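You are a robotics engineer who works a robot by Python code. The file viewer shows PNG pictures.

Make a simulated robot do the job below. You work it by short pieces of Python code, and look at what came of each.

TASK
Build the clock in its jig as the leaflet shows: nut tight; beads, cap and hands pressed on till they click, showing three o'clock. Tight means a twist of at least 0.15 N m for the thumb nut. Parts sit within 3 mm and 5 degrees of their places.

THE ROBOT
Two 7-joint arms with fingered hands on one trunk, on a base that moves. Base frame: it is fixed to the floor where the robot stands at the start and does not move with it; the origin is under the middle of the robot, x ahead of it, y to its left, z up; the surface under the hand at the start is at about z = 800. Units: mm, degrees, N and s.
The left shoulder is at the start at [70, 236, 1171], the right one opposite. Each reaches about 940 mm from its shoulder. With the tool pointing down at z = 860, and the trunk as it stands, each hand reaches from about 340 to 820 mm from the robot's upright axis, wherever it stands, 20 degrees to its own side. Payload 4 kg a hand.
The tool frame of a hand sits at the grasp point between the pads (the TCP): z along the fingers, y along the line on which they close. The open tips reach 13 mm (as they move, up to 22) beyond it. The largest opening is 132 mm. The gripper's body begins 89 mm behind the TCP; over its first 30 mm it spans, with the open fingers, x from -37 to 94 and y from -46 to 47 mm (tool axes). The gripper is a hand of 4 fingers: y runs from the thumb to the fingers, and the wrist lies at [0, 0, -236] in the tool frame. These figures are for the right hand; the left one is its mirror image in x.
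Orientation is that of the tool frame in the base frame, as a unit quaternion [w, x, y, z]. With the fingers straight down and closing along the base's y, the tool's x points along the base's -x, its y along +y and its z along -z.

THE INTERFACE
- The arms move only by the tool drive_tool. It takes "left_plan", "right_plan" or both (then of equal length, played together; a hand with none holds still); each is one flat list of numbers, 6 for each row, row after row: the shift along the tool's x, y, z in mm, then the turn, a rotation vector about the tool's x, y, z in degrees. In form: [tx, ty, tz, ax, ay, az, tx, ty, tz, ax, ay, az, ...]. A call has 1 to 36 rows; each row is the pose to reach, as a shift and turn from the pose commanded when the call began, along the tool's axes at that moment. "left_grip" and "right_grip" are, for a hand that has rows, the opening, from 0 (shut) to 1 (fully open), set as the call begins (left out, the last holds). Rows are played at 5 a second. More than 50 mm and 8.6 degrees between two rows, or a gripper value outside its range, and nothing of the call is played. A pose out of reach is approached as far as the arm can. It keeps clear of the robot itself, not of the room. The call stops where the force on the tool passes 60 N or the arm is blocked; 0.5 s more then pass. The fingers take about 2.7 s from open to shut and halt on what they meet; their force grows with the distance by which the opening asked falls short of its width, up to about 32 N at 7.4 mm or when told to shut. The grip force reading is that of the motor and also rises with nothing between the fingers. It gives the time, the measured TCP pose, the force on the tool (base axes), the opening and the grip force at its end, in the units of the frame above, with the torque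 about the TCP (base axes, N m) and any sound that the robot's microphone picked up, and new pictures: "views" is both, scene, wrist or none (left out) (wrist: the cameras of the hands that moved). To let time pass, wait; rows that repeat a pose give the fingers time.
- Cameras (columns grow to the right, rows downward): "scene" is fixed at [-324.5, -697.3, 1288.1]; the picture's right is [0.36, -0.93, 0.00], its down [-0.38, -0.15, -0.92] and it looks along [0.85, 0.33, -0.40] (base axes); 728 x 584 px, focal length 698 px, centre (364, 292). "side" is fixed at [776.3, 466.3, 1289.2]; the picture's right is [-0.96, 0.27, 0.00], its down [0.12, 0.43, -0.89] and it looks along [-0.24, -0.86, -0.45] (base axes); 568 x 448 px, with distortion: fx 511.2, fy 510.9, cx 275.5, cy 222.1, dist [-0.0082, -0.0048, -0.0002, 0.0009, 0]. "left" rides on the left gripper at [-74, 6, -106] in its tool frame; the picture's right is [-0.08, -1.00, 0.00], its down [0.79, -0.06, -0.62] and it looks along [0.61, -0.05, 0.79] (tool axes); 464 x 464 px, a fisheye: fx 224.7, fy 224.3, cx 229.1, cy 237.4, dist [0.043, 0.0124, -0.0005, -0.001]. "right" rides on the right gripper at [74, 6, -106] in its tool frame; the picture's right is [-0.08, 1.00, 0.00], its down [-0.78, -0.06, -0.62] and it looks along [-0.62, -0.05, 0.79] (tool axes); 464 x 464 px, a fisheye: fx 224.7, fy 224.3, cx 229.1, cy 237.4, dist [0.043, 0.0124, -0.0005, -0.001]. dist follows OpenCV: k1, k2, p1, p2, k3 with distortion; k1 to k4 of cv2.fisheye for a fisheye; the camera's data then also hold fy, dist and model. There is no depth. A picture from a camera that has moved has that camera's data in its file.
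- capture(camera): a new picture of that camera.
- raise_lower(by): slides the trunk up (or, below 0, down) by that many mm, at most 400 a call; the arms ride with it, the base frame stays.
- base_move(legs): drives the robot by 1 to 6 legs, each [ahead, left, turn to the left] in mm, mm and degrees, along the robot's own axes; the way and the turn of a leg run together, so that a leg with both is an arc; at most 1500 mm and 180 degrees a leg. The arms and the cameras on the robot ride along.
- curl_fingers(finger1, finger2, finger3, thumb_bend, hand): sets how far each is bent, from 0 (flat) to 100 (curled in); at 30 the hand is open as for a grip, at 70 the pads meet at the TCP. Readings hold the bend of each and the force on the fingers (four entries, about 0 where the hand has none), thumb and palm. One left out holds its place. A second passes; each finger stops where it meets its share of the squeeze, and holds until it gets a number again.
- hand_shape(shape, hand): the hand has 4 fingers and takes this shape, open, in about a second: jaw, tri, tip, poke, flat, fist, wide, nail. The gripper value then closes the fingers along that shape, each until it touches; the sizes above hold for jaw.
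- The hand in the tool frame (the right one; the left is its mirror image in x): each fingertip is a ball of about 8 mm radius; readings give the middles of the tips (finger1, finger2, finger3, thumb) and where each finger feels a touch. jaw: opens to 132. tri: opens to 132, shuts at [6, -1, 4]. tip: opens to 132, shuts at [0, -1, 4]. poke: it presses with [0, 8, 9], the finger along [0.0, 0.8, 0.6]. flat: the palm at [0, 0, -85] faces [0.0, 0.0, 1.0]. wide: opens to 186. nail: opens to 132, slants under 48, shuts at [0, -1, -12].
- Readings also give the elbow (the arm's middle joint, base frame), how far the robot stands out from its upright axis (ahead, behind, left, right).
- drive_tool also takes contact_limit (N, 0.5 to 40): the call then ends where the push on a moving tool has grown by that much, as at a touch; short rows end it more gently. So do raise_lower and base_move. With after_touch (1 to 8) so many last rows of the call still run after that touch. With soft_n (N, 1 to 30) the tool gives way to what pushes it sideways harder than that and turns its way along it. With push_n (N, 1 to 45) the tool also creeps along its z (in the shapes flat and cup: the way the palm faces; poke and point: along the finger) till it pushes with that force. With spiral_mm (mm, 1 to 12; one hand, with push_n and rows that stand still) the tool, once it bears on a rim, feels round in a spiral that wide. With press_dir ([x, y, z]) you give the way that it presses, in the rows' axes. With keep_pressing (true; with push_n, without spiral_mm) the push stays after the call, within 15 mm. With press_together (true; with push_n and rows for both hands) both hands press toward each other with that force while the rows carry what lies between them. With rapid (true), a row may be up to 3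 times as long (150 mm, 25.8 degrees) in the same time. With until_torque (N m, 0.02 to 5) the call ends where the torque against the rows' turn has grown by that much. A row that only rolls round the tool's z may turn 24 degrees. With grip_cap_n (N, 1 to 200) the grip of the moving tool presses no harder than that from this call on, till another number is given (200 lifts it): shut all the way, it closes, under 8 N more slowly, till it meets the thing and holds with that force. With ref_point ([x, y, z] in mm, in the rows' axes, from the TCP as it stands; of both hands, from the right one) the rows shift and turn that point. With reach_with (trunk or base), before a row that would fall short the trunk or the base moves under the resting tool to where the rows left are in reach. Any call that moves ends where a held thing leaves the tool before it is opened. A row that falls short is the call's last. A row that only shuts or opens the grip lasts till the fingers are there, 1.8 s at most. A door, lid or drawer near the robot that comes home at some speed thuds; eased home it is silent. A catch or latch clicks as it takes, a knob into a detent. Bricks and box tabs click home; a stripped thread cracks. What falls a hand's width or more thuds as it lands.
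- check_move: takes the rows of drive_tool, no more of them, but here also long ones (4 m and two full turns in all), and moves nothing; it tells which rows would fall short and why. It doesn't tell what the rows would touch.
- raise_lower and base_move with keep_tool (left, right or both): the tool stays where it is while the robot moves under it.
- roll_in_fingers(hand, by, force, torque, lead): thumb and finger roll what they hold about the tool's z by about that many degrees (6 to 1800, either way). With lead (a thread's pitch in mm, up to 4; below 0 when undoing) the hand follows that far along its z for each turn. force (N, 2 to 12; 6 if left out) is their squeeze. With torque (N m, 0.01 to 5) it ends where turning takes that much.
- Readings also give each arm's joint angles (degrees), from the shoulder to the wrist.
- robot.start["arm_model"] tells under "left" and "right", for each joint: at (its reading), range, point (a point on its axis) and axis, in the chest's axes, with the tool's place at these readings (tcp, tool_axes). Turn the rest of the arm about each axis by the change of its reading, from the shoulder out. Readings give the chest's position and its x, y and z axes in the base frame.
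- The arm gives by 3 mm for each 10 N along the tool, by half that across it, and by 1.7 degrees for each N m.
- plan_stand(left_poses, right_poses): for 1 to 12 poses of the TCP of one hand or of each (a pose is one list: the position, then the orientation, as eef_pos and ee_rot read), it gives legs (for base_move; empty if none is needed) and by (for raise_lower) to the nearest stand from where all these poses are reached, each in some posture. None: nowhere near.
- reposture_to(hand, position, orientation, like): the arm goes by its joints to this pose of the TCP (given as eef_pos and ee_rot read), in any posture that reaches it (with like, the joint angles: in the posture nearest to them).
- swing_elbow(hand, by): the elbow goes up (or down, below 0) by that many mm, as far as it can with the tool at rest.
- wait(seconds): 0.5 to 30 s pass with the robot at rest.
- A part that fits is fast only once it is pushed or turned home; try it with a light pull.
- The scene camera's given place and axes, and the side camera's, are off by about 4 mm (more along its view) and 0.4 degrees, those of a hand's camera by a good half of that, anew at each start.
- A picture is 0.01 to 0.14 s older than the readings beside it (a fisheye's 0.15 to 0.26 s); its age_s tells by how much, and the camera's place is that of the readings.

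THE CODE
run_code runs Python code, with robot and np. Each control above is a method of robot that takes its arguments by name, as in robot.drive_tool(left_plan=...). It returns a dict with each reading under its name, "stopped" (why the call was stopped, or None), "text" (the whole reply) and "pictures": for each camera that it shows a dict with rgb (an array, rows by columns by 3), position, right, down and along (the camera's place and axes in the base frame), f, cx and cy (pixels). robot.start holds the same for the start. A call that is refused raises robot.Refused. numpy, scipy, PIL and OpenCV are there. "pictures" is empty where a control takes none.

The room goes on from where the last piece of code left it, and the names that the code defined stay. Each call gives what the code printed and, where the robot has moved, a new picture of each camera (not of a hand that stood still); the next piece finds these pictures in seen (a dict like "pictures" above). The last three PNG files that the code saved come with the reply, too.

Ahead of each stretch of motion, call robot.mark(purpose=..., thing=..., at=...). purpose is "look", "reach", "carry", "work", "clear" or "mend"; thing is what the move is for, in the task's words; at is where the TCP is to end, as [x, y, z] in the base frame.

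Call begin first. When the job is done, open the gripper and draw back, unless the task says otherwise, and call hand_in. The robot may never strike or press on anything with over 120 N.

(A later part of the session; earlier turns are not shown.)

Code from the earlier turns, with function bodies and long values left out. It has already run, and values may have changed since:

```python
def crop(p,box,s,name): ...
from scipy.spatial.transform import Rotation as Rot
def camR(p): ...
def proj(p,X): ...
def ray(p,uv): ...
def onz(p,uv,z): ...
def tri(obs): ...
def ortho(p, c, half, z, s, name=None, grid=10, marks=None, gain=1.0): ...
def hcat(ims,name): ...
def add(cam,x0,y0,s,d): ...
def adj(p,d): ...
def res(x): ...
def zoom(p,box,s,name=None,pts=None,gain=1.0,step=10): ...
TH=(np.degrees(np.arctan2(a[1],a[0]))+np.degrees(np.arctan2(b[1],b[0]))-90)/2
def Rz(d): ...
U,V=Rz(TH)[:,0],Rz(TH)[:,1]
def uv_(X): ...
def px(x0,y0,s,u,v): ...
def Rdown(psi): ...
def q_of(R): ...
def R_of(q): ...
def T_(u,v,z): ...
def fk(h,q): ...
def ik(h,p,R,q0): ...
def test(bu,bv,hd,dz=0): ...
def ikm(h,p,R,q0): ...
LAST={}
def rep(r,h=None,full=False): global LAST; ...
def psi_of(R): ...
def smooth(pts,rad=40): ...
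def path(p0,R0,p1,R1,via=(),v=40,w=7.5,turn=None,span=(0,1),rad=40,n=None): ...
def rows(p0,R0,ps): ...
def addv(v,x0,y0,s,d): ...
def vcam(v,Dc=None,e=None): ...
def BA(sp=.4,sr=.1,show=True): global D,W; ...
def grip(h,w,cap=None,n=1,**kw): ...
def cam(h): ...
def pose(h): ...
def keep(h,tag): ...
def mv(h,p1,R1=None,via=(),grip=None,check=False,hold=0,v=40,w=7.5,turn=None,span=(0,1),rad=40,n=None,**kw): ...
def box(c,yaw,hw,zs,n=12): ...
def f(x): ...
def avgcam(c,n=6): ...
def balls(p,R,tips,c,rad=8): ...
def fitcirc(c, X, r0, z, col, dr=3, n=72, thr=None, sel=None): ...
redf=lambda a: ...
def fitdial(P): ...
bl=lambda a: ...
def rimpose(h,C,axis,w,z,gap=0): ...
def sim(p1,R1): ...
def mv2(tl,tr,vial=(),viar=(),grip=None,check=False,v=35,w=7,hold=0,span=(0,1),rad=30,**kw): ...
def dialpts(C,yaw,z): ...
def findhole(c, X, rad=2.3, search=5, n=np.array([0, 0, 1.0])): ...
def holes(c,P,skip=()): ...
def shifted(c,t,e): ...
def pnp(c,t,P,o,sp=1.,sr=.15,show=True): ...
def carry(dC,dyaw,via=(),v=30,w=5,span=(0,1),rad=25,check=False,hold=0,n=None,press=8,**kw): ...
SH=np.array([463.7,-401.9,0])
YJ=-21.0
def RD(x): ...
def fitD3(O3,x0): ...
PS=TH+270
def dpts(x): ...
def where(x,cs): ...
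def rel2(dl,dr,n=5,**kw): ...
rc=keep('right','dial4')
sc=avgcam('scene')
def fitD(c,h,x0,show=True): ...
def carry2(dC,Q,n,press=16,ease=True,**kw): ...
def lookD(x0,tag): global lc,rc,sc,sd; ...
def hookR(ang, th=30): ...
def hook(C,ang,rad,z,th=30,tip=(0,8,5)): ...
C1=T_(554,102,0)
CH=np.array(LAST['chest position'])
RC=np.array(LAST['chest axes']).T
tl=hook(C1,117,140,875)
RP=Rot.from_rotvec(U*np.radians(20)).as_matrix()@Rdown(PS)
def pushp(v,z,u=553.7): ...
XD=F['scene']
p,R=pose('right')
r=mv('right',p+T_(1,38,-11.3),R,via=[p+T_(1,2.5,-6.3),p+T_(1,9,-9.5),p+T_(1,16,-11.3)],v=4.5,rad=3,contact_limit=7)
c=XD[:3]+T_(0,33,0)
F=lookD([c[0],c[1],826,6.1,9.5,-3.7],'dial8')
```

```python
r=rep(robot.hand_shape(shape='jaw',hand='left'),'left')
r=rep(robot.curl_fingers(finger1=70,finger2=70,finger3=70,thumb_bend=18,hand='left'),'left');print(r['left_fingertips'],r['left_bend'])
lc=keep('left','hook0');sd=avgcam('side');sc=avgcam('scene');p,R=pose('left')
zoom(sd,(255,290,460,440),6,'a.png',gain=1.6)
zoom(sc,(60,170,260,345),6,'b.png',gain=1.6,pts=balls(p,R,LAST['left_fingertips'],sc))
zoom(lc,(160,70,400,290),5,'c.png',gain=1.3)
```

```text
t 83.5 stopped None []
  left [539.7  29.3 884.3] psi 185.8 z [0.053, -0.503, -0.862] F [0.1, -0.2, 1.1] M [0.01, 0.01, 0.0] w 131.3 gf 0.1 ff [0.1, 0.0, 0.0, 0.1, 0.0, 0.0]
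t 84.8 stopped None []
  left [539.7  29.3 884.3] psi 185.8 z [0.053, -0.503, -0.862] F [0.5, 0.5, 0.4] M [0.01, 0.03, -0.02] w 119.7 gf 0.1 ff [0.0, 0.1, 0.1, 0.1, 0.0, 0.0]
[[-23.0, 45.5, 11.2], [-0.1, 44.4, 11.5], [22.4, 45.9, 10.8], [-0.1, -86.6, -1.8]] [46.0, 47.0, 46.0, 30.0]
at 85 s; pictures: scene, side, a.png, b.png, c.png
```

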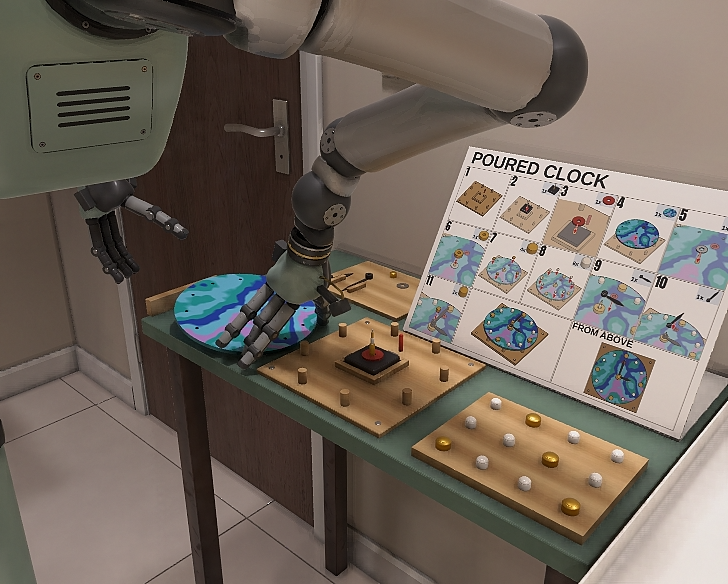

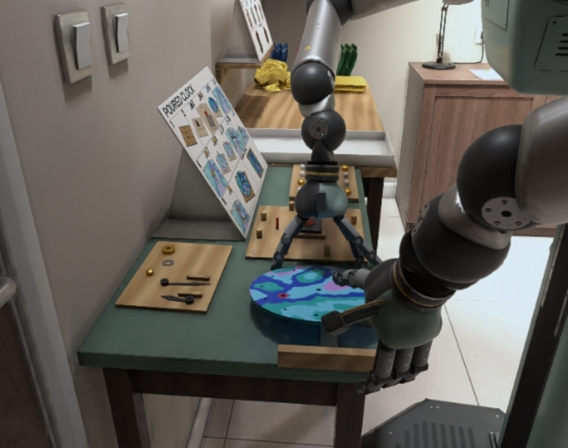

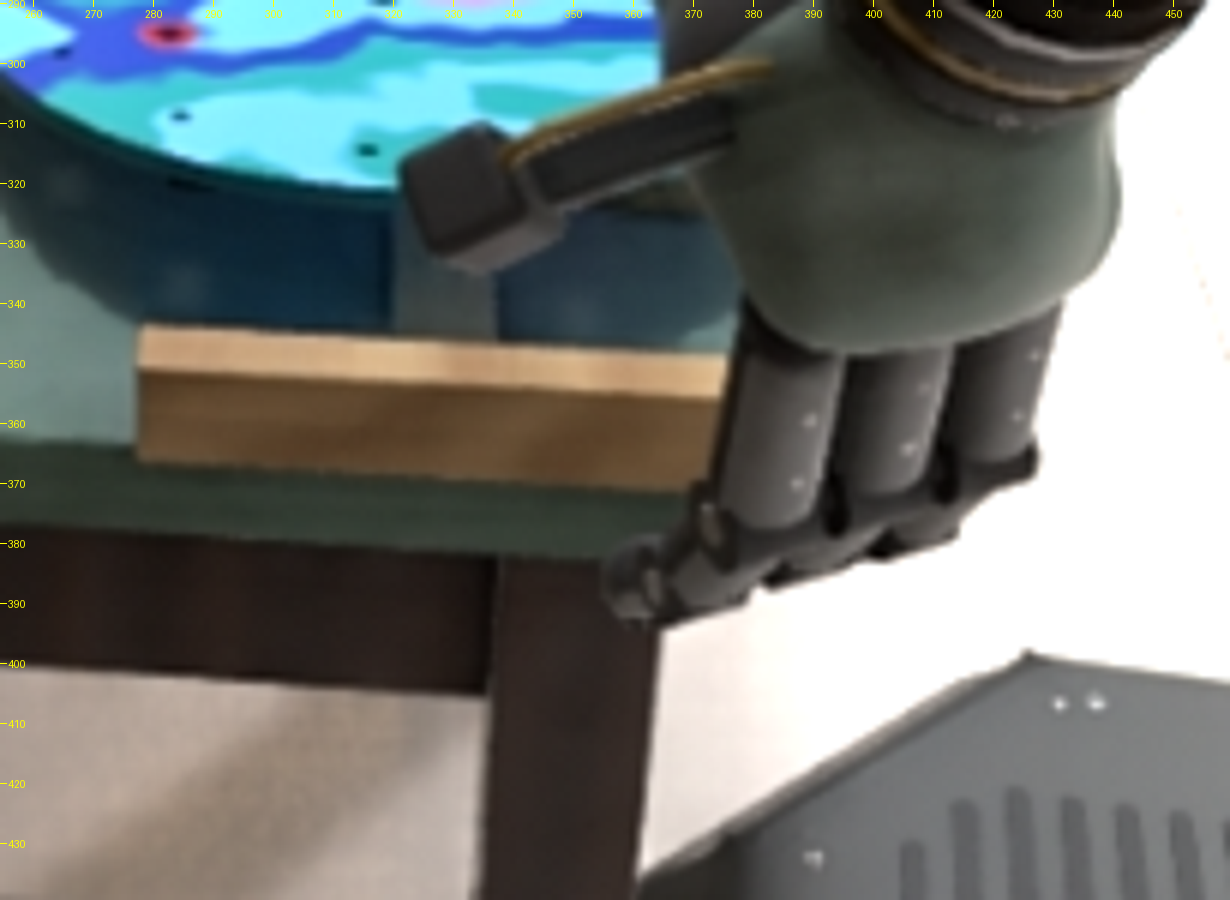

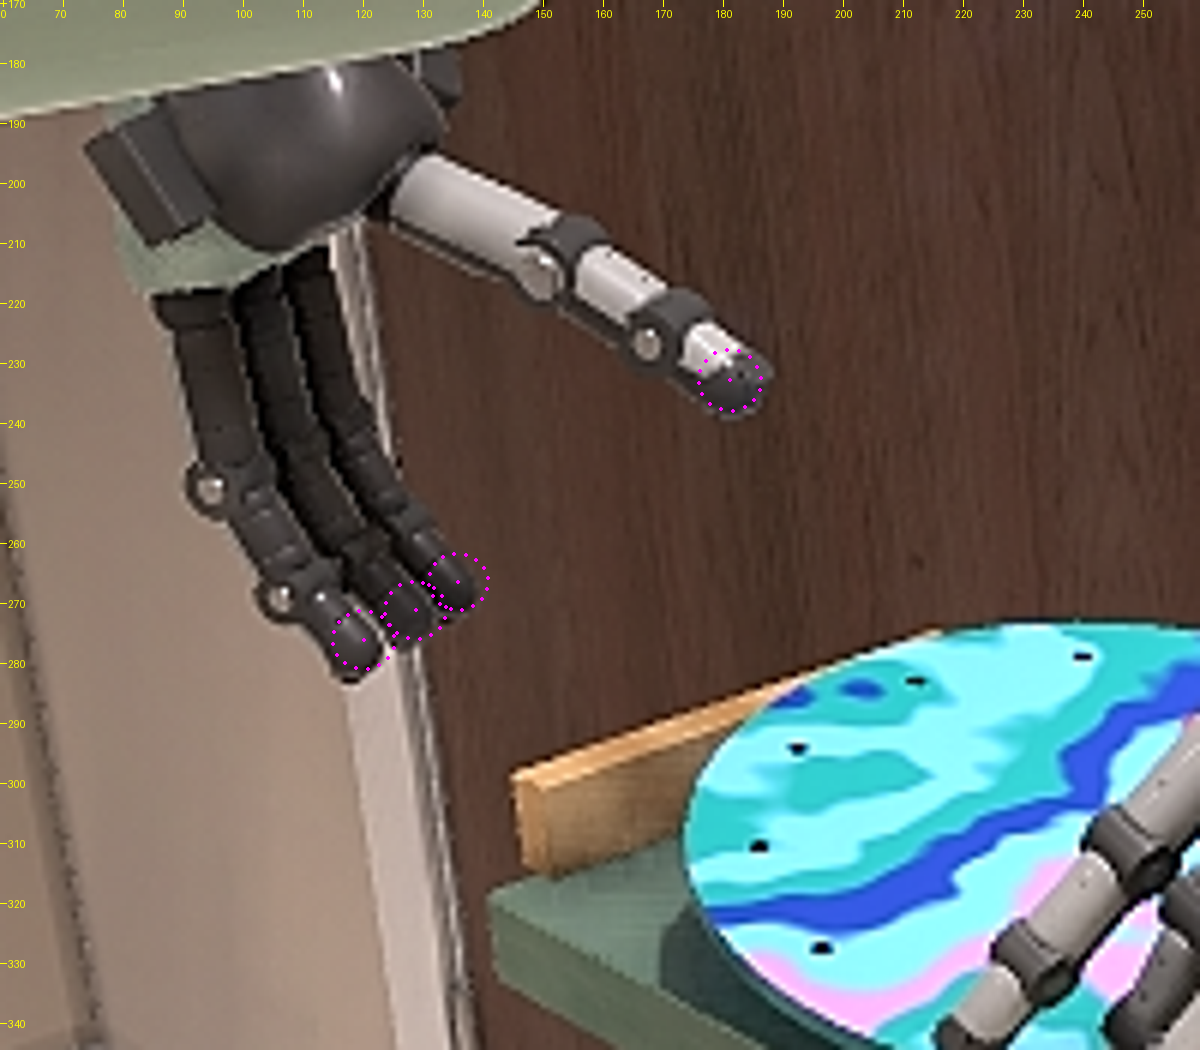

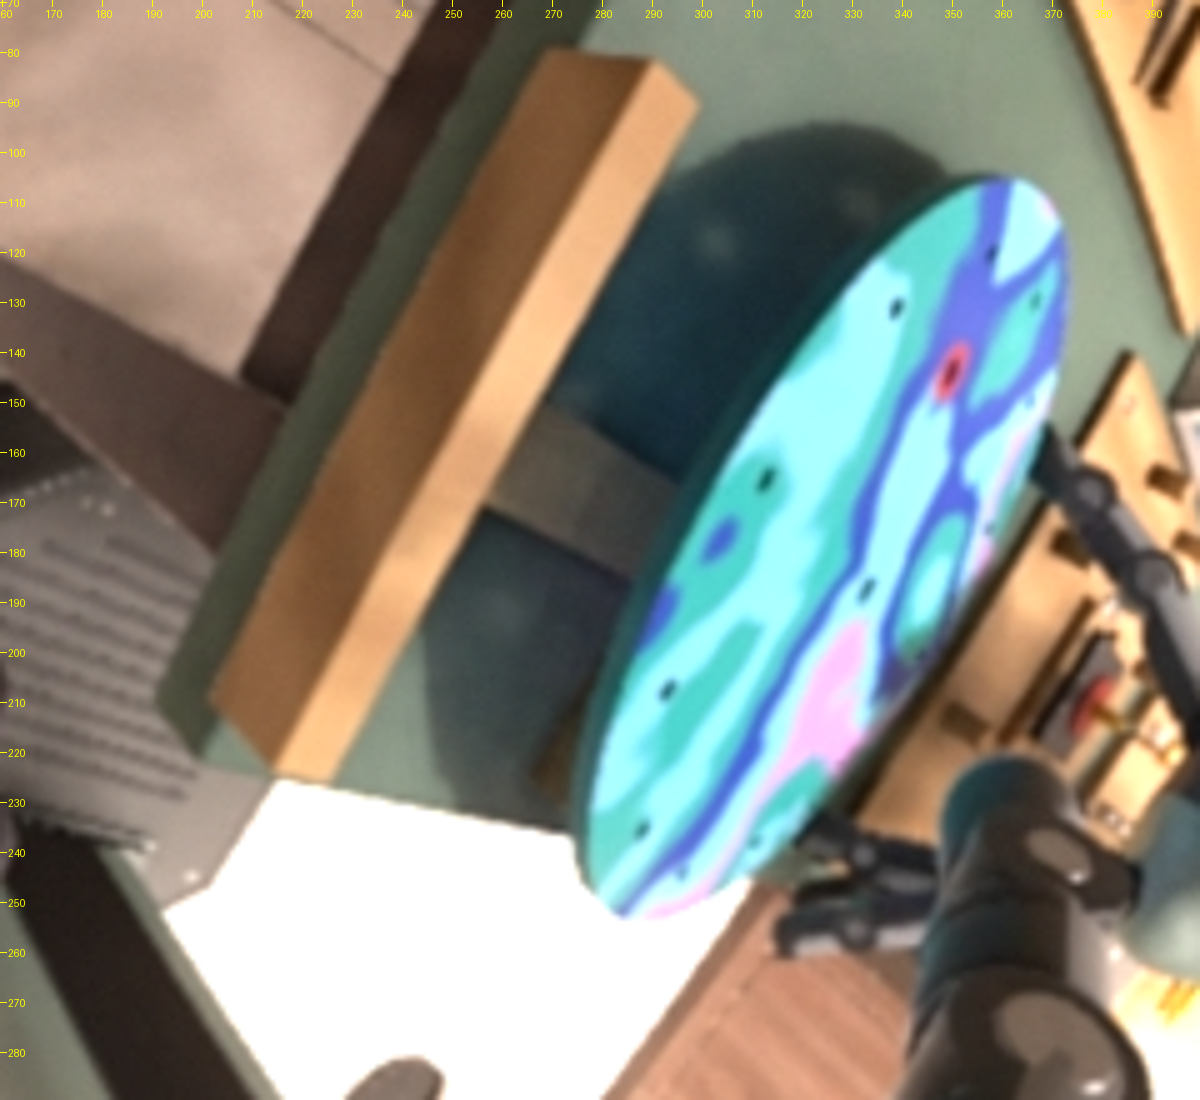

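```python
print('bar',[uv_(onz(sd,px(255,290,6,*q),826.6)) for q in [(140,325),(137,367),(728,355),(724,398)]],[uv_(onz(lc,px(160,70,5,*q),826.6)) for q in [(655,60),(700,103),(272,772),(332,783)]])
r=rep(robot.curl_fingers(finger1=70,finger2=70,finger3=70,hand='left'),'left');print(r['left_fingertips'],r['left_bend'])
lc=keep('left','hook0');sd=avgcam('side');sc=avgcam('scene');p,R=pose('left')
zoom(sc,(60,170,260,345),6,'b.png',gain=1.6,pts=balls(p,R,LAST['left_fingertips'],sc))
```

```text
bar [array([604.73, 169.97, 826.6 ]), array([604.17, 184.13, 826.6 ]), array([472.71, 168.68, 826.6 ]), array([474.76, 183.01, 826.6 ])] [array([604.73, 182.12, 826.6 ]), array([605.15, 168.77, 826.6 ]), array([465.33, 181.41, 826.6 ]), array([465.64, 167.06, 826.6 ])]
t 86.1 stopped None []
  left [539.7  29.3 884.3] psi 185.8 z [0.053, -0.503, -0.862] F [-0.1, 1.0, 0.0] M [0.02, -0.03, 0.01] w 90.0 gf 0.0 ff [0.0, 0.0, 0.1, 0.0, 0.1, 0.0]
[[-23.6, 10.3, 6.4], [0.3, 10.7, 5.5], [22.8, 13.4, 6.1], [0.6, -90.3, -3.8]] [68.0, 68.0, 67.0, 24.0]
at 86 s; pictures: scene, left, side, b.png
```

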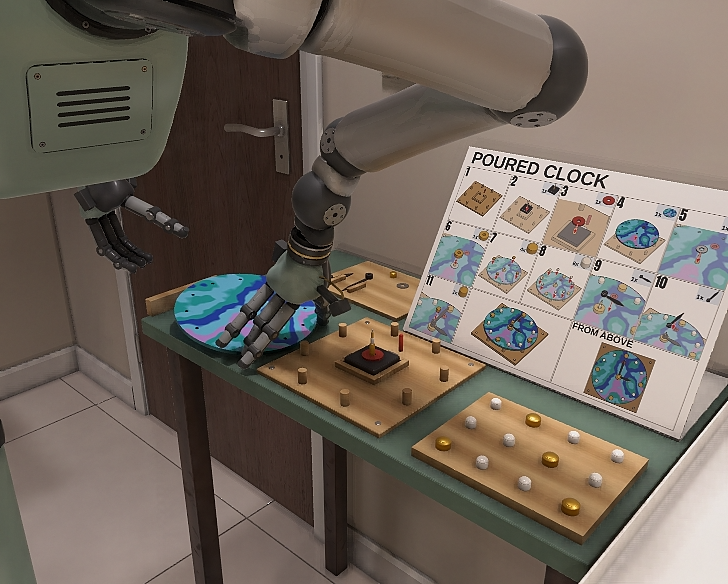

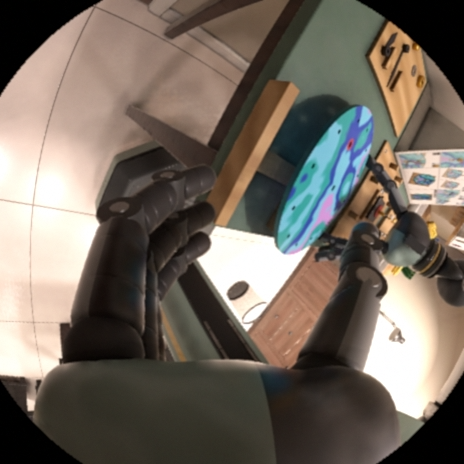

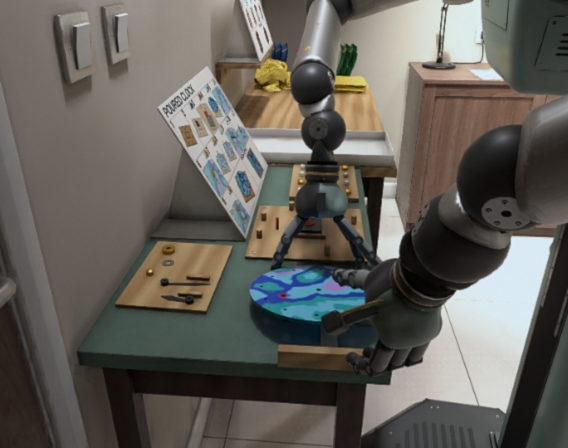

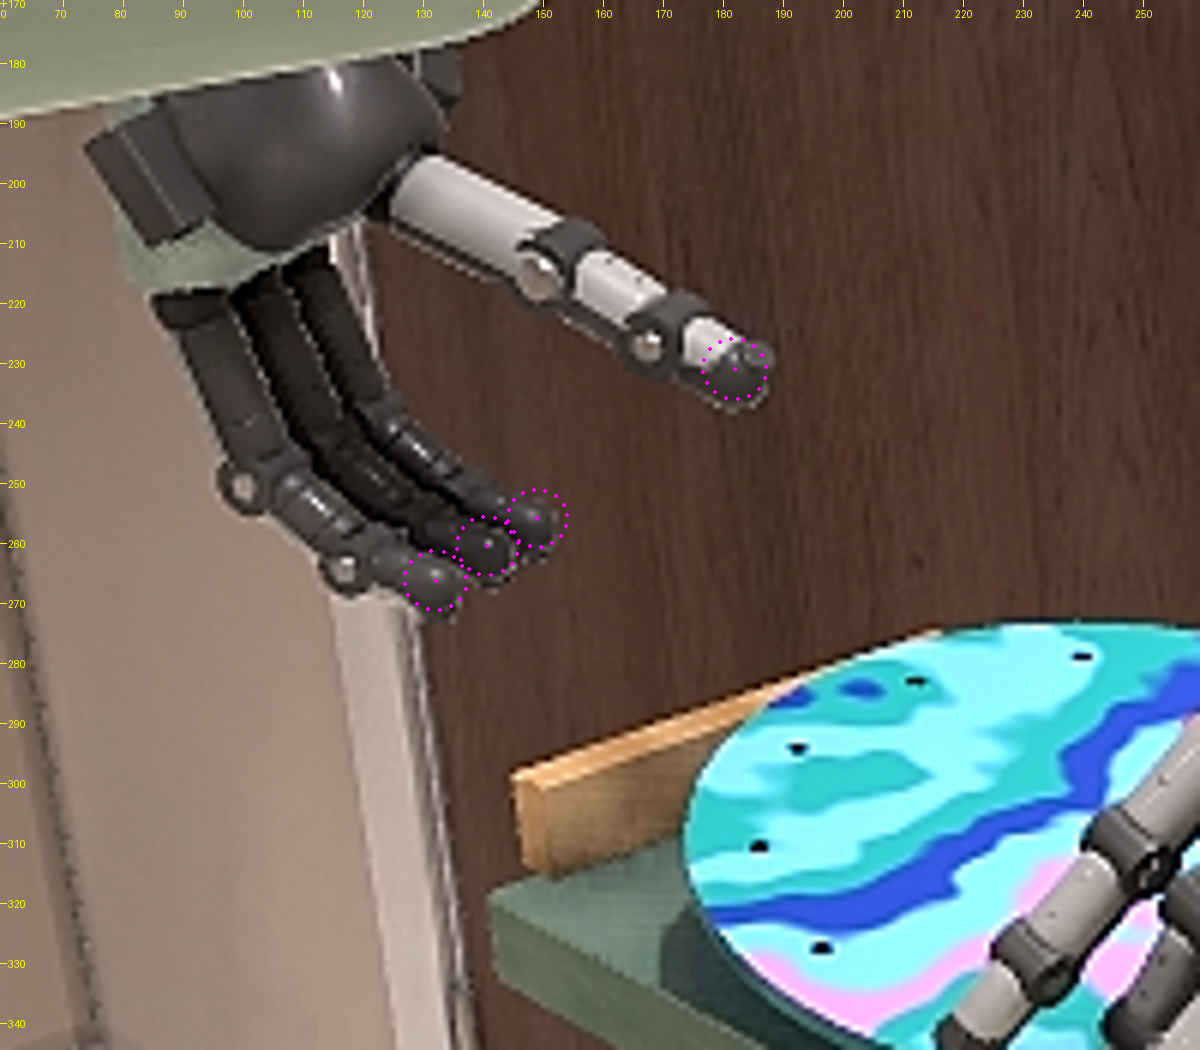

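```python
TIP=(0,9.5,5.5)
tl=hook(T_(535,97,0),93,100,816,tip=TIP)
p,R=pose('left')
r=mv('left',*tl,via=[tl[0]+T_(0,12,18)],rad=20,span=(0,.8),v=25)
print(r['left_fingertips'],r['left_bend'])
p,R=pose('left');print([uv_(p+R@np.array(t)) for t in r['left_fingertips']])
sc=avgcam('scene');sd=avgcam('side');lc=keep('left','hook1')
hcat([zoom(sc,(80,200,240,345),5,gain=1.6,pts=balls(p,R,LAST['left_fingertips'],sc)),zoom(lc,(120,100,340,300),4,gain=1.3)],'b.png')
```

```text
t 87.8 stopped None ["left joints allow a turn about the tool's z of: [20.0, -320.0]"]
  left [562.7 -10.3 825.4] psi 162.1 z [-0.159, -0.477, -0.864] F [-0.6, -0.3, 0.2] M [-0.03, 0.03, 0.0] w 87.0 gf 0.1 ff [0.0, 0.1, 0.1, 0.0, 0.1, 0.1]
   pose [563.12  -9.54 825.93] err [-0.28  3.25  0.41] rot err [-0.04  0.3   0.29] rows 6 q [74.4, 88.0, -120.4, 117.0, -32.5, 6.7, -150.9]
[[-22.7, 8.0, 5.7], [-0.5, 7.8, 4.5], [23.6, 8.4, 5.0], [0.6, -90.8, -4.6]] [70.0, 70.0, 70.0, 28.0]
[array([551.  , 199.68, 816.87]), array([528.82, 198.83, 818.12]), array([504.74, 197.72, 817.5 ]), array([532.63, 118.21, 875.49])]
at 88 s; pictures: scene, left, side, b.png
```

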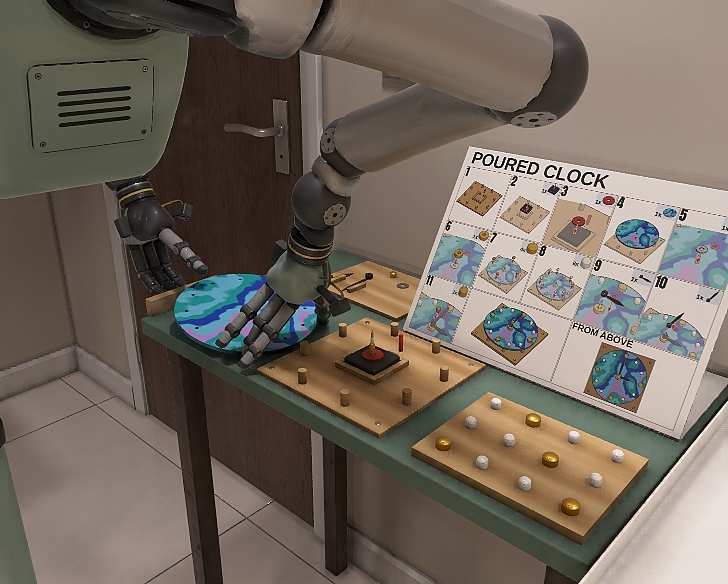

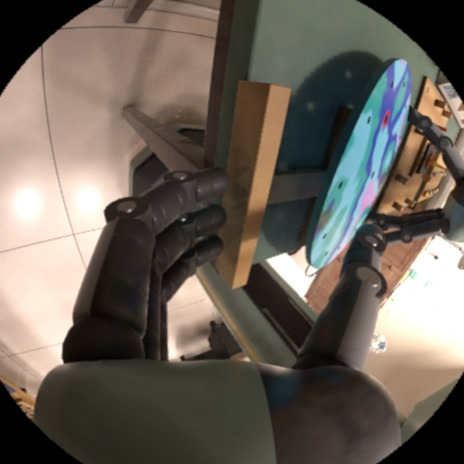

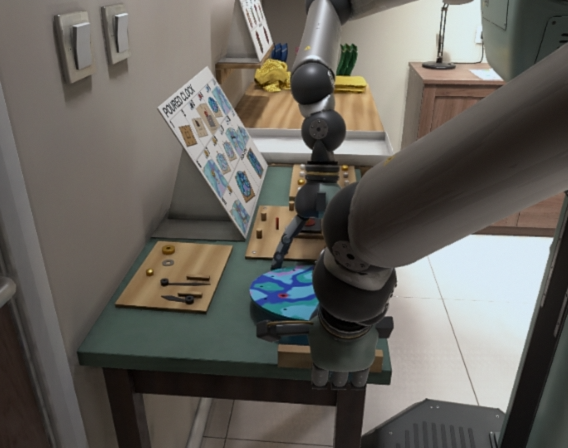

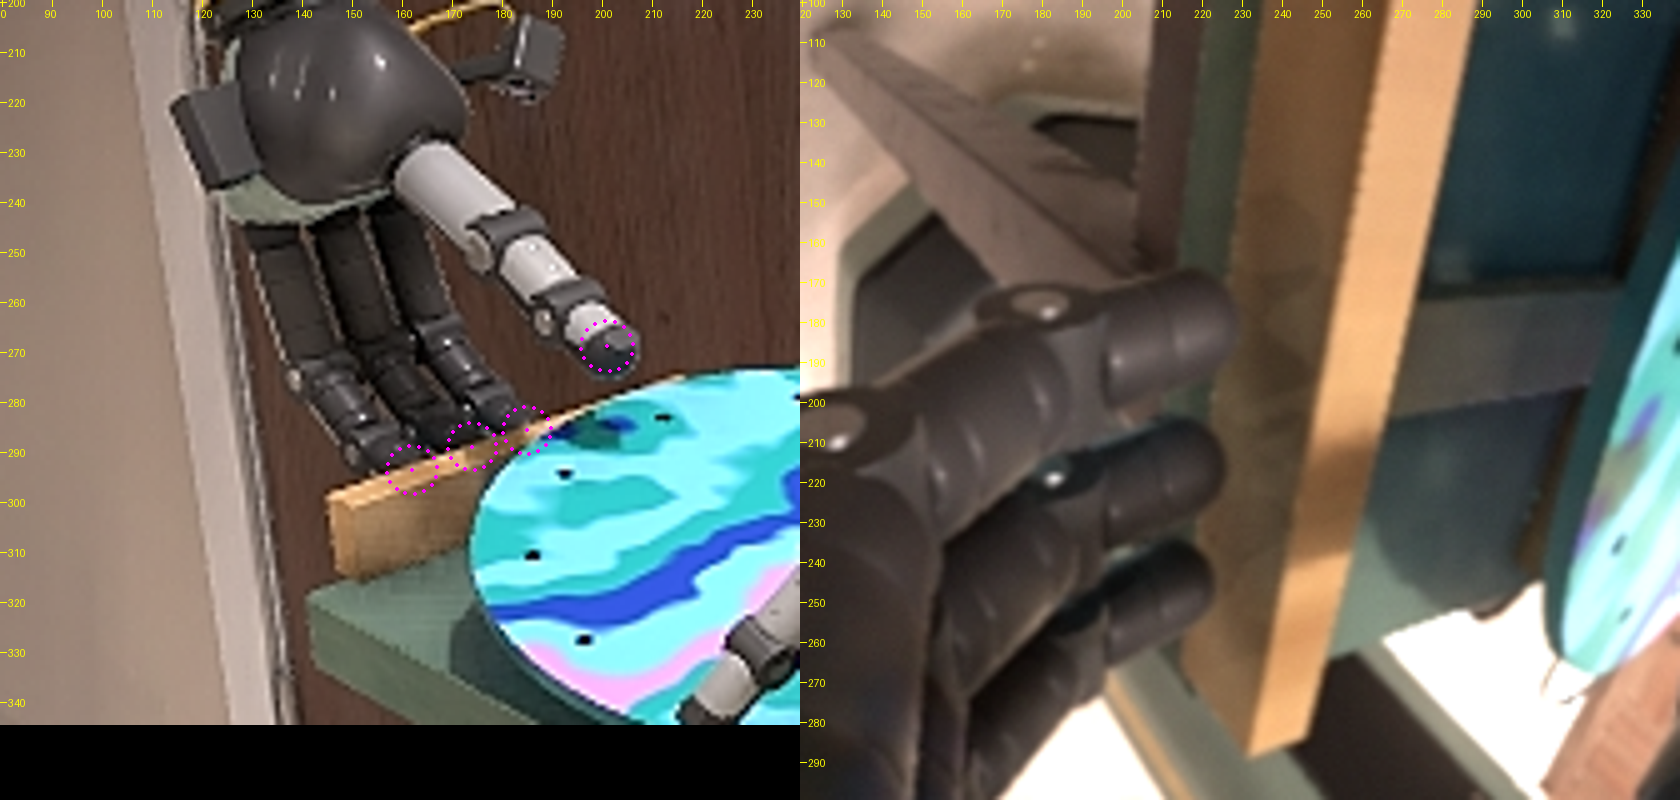

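```python
n=17;a={}
for h in('left','right'):
    p,R=pose(h);ps=[]
    for i in range(1,n+1):
        if h=='left':f=min(1,i/10);d=T_(4*min(1,i/2),-28.5*f,-1.5*min(1,i/2))
        else:f=max(0,(i-3)/(n-3));d=T_(0,50*f,0)
        ps.append((p+d,R))
    a[h+'_plan']=rows(p,R,ps)
r=rep(robot.drive_tool(**a,contact_limit=8));print(r.get('right_touch'),r.get('left_touch'))
c=T_(552,76,0)
F=lookD([c[0],c[1],832.6,7.2,0,0],'dial9')
zoom(sc,(100,220,350,380),6,'a.png',gain=1.4)
```

```text
t 91.7 stopped None ["left joints allow a turn about the tool's z of: [20.0, -320.0]", "right joints allow a turn about the tool's z of: [200.0, -180.0]"]
  left [555.6 -38.4 823.8] psi 162.3 z [-0.156, -0.476, -0.865] F [0.8, 1.5, -2.8] M [-0.03, 0.06, 0.02] w 87.5 gf 1.4 ff [1.1, 0.0, 0.0, 0.1, 0.0, 0.0]
  right [ 511.2 -208.6  814.8] psi 248.8 z [0.117, 0.314, -0.942] F [-0.9, -0.2, 0.4] M [-0.02, -0.01, -0.02] w 131.5 gf 0.2 ff [0.0, 0.6, 0.0, 0.0, 0.6, 0.1]
[None, [-6.5, 64.2, -16.2], None, [-6.9, -63.7, -15.5]] [[-23.2, 18.4, -16.3], None, None, None]
  dial by left only ['dr']
  dial by right only []
  dial by scene [ 542.85 -124.97  833.34    7.22    0.51   -0.05]  7 res 0.15
  dial by side [ 543.91 -124.27  832.11    7.43    0.45   -0.36]  4 res 0.02
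at 92 s; pictures: scene, right, left, side, a.png
```

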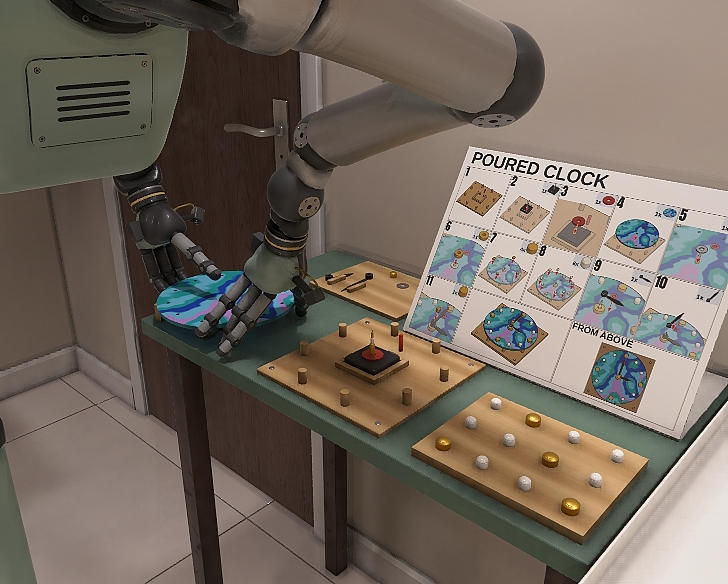

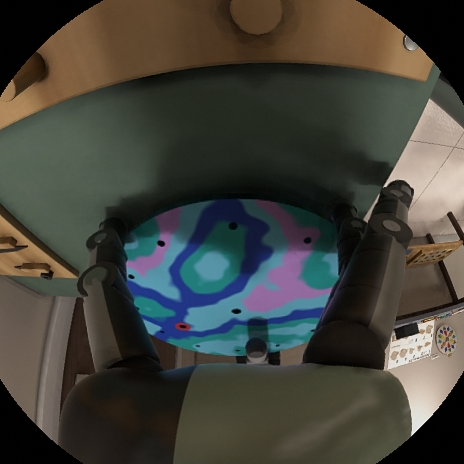

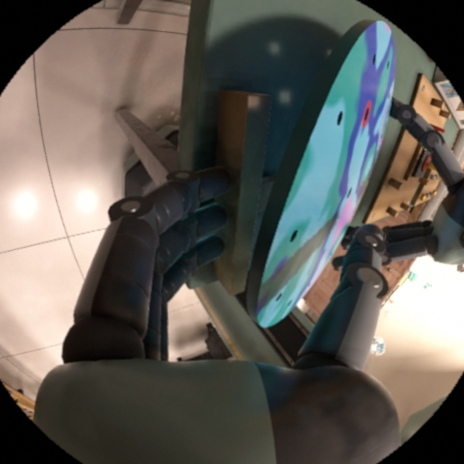

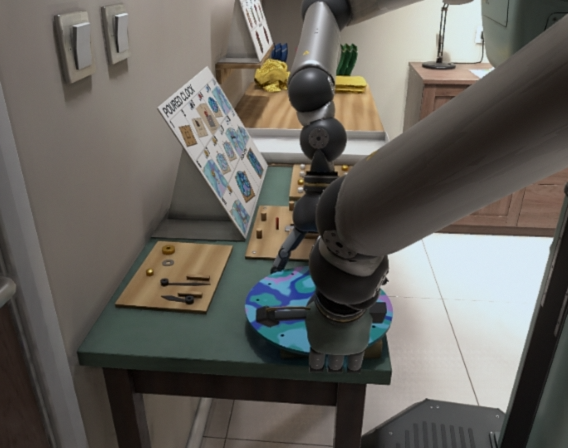

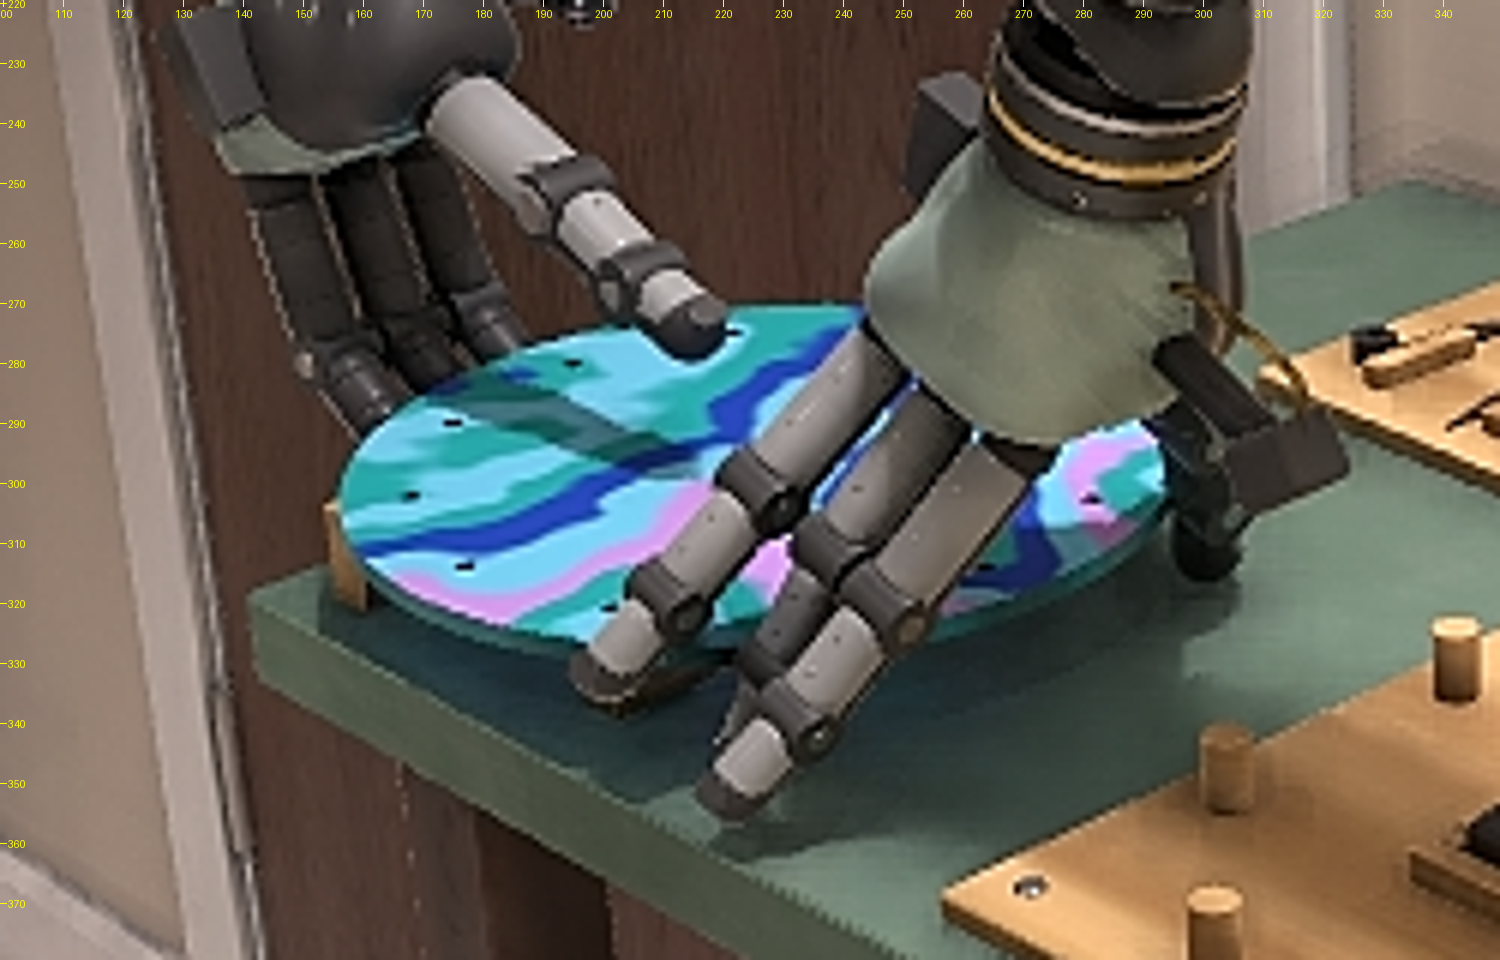

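```python
TIP=(0,8,5);C1=T_(552,102,0);ANG=90+7.3-YJ
tl=hook(C1,ANG,128,814.5,tip=TIP);pl_,Rl_=pose('left');pr_,Rq=pose('right')
n=12;a={'left_plan':rows(pl_,Rl_,path(pl_,Rl_,*tl,via=[pl_+T_(0,42,0)],span=(.3,1),rad=15,n=n)),
 'right_plan':rows(pr_,Rq,[(pr_+T_(0,22*np.clip((i-1)/9,0,1),0),Rq) for i in range(1,n+1)])}
r=rep(robot.drive_tool(**a,contact_limit=8));print(r.get('right_touch'),r.get('left_touch'))
F=lookD([C1[0],C1[1],832.6,7.3,0,0],'dial10')
zoom(sc,(90,220,340,380),6,'a.png',gain=1.4)
zoom(lc,(140,40,420,320),4,'b.png',gain=1.6)
```

```text
t 95.5 stopped None ["left joints allow a turn about the tool's z of: [30.0, -310.0]", "right joints allow a turn about the tool's z of: [210.0, -190.0]"]
  left [533.8  17.7 822. ] psi 186.8 z [0.059, -0.499, -0.864] F [1.1, -0.3, 0.0] M [0.0, 0.0, 0.03] w 90.1 gf 0.0 ff [0.0, 0.1, 0.0, 0.0, 0.0, 0.0]
  right [ 520.6 -186.7  814.7] psi 248.8 z [0.117, 0.314, -0.942] F [-0.2, -0.4, -0.5] M [0.01, -0.02, 0.01] w 131.8 gf 0.2 ff [0.0, 0.5, 0.0, 0.1, 0.0, 0.0]
[None, [-5.8, 64.3, -14.4], None, None] None
  dial by left [ 550.47 -104.2   832.02    8.37    0.01   -0.13] in tool [  -1.06 -111.38   51.99] yaw rel 181.56 9 res 0.15
  dial by right [ 550.76 -100.44  832.14    8.19   -0.11   -0.  ] in tool [-92.28   2.11  12.46] yaw rel 119.39 6 res 0.24
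  dial by scene [ 550.26 -102.22  833.15    8.26   -0.01    0.16]  8 res 0.24
  dial by side [ 551.47 -101.17  832.52    8.39   -0.02   -0.21]  9 res 0.20
at 96 s; pictures: scene, right, left, side, a.png, b.png
```

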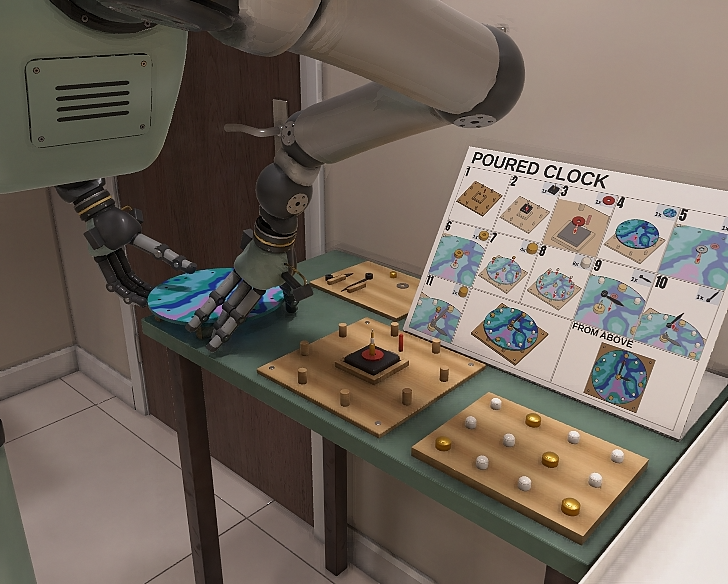

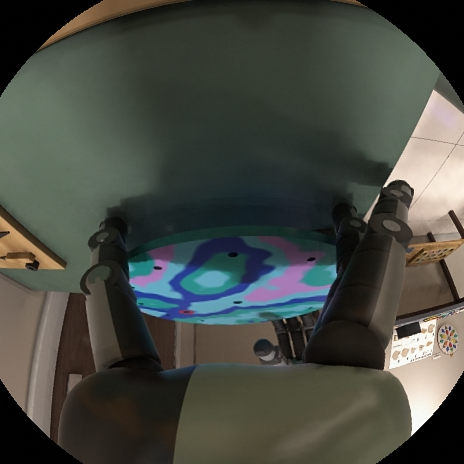

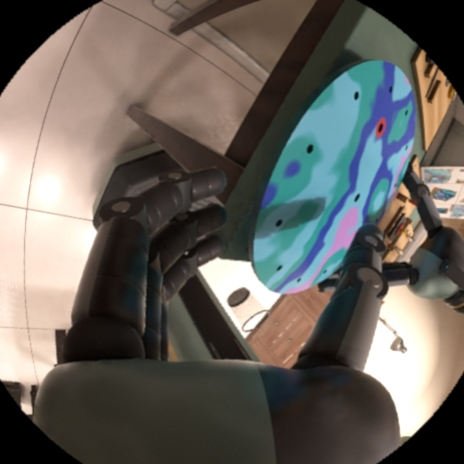

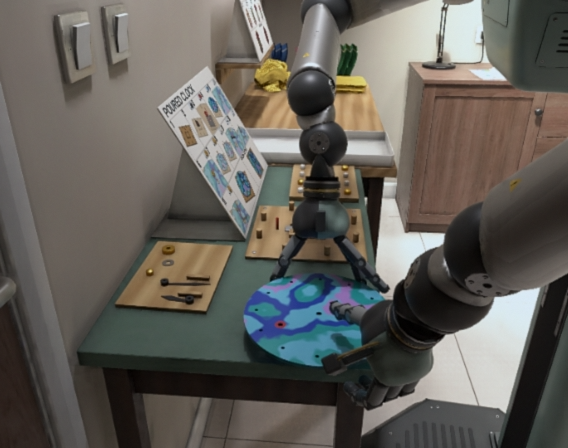

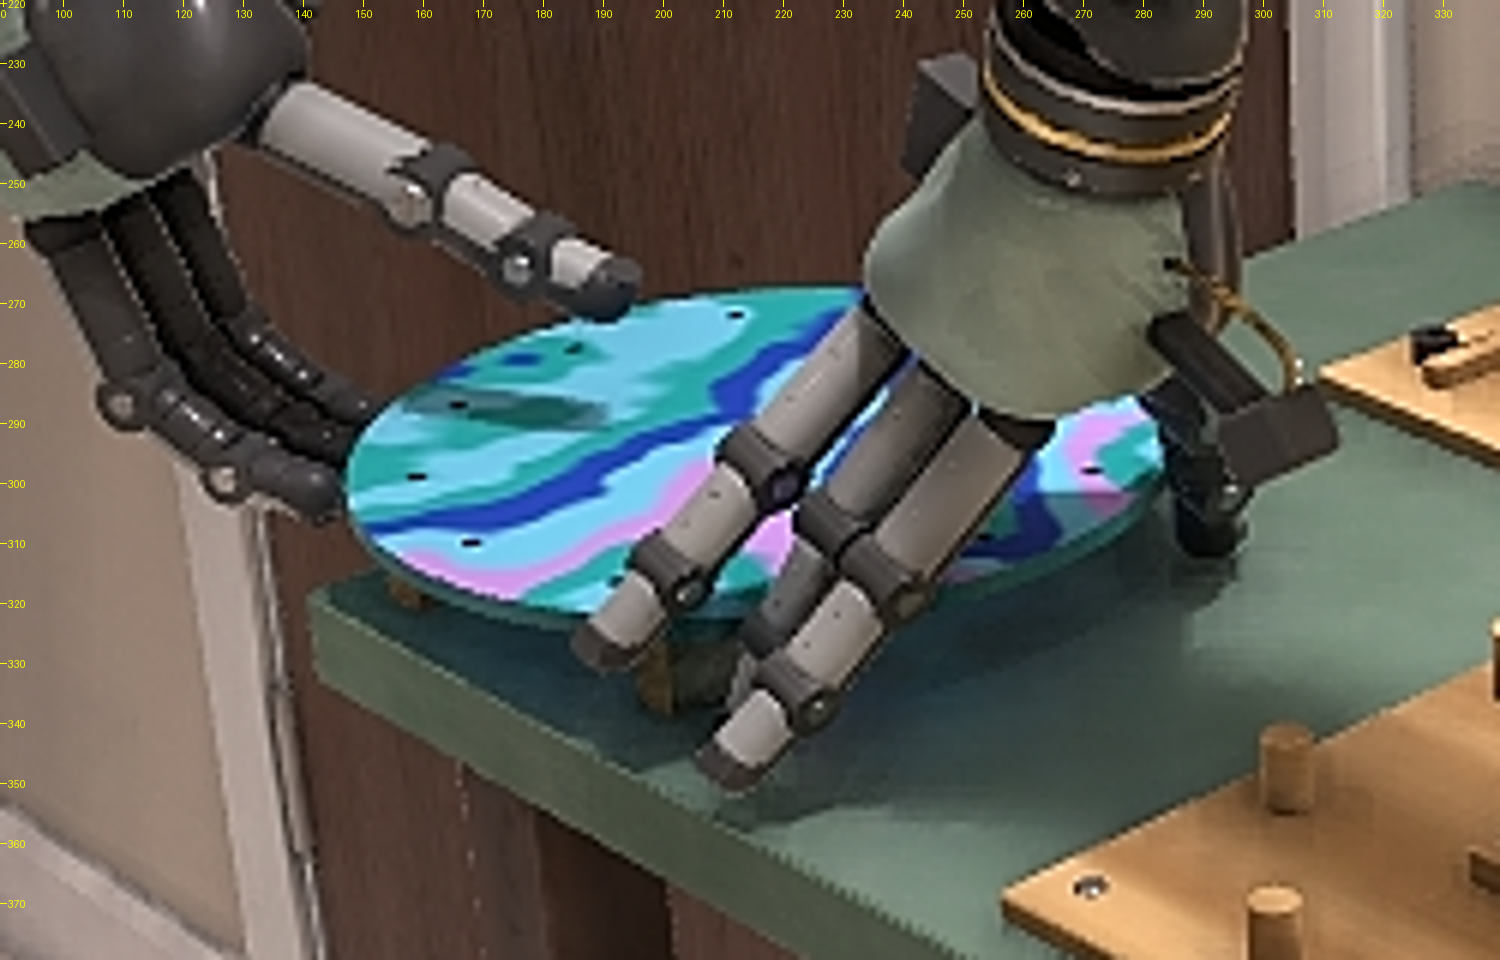

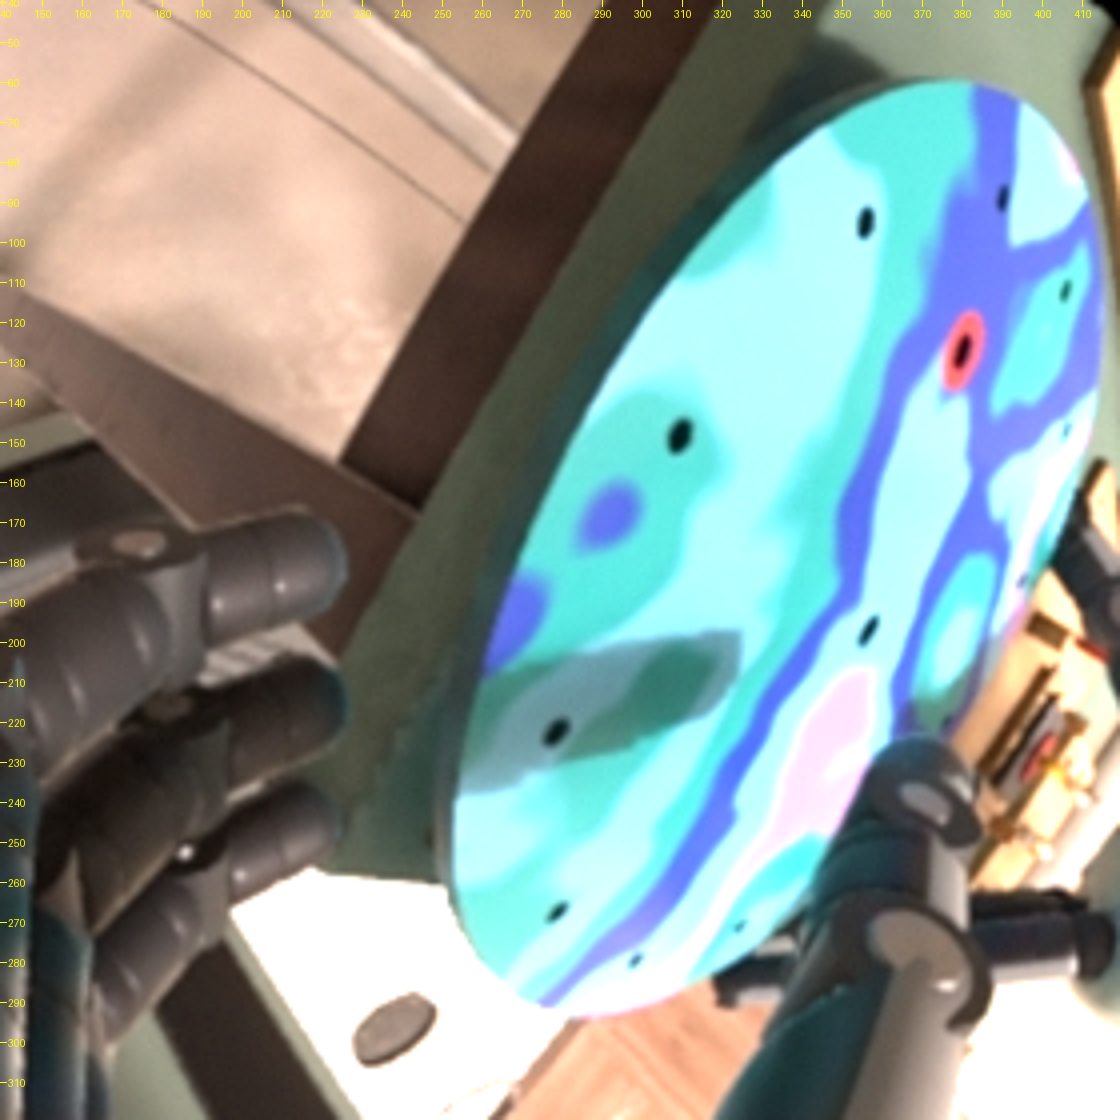

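```python
XD=np.array([550.8,-101.7,832.6,8.3,0,0]);C1=np.r_[XD[:2],0];ANG=90+XD[3]-YJ
robot.mark(purpose='mend',thing='dial',at=[float(x) for x in hook(C1,ANG+180,100,814.5)[0]])
p,R=pose('right');tr=hook(C1,ANG+180,132,880)
kw=dict(via=[p+T_(0,-22,6),p+T_(5,-30,70)],span=(.42,1),rad=20,w=8.3)
t=mv('right',*tr,check=True,**kw)
if 'every row' in t:
    r=mv('right',*tr,**kw)
    r=rep(robot.hand_shape(shape='jaw',hand='right'),'right')
    r=rep(robot.curl_fingers(finger1=70,finger2=70,finger3=70,thumb_bend=38,hand='right'),'right');print(r['right_fingertips'],r['right_bend'])
    r=rep(robot.curl_fingers(thumb_bend=38,hand='left'),'left');print(r['left_fingertips'],r['left_bend'],r['right_fingertips'],r['right_bend'])
```

```text
18 rows every row is in reach
right fingertips at the last pose, as now bent (base frame): [[604.0, -315.0, 849.0], [578.0, -289.0, 848.0], [560.0, -326.0, 849.0], [559.0, -163.0, 924.0]]
t 99.4 stopped None ["right joints allow a turn about the tool's z of: [320.0, -60.0]"]
  right [ 569.1 -228.6  890.5] psi 8.2 z [-0.072, 0.496, -0.865] F [0.2, -0.2, -0.2] M [0.03, 0.03, -0.01] w 131.8 gf 0.2 ff [0.1, 0.0, 0.1, 0.0, 0.0, 0.0]
   pose [ 569.3  -227.74  890.4 ] err [0.43 0.25 2.07] rot err [ 0.19 -0.06 -0.08] rows 18 q [93.4, 1.8, -125.4, 87.7, -29.6, 22.5, -123.0]
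t 100.3 stopped None []
  right [ 569.1 -228.6  890.5] psi 8.1 z [-0.07, 0.495, -0.866] F [0.0, 0.1, -0.3] M [0.0, 0.0, 0.04] w 131.8 gf 0.1 ff [0.1, 0.0, 0.0, 0.0, 0.0, 0.1]
t 101.6 stopped None []
  right [ 569.1 -228.6  890.5] psi 8.1 z [-0.07, 0.495, -0.866] F [0.5, -0.1, 1.2] M [0.0, -0.04, 0.03] w 114.8 gf 0.0 ff [0.0, 0.0, 0.0, 0.0, 0.2, 0.0]
[[22.7, 46.3, 11.3], [0.4, 47.1, 10.4], [-22.5, 46.5, 11.4], [-0.2, -80.6, -0.7]] [46.0, 45.0, 46.0, 32.0]
t 102.9 stopped None []
  left [533.8  17.5 822. ] psi 186.8 z [0.059, -0.499, -0.864] F [0.6, 0.2, 0.6] M [0.01, 0.0, -0.01] w 68.5 gf 0.0 ff [0.0, 0.0, 0.1, 0.0, 0.1, 0.1]
[[-22.6, 10.6, 5.7], [0.1, 7.1, 6.5], [23.6, 8.4, 5.0], [0.3, -70.2, 2.9]] [69.0, 70.0, 70.0, 37.0] [[23.5, 9.9, 6.3], [0.7, 9.6, 6.2], [-23.3, 9.9, 6.0], [-0.3, -65.7, 2.9]] [68.0, 68.0, 68.0, 40.0]
at 103 s; pictures: scene, right, left, side
```

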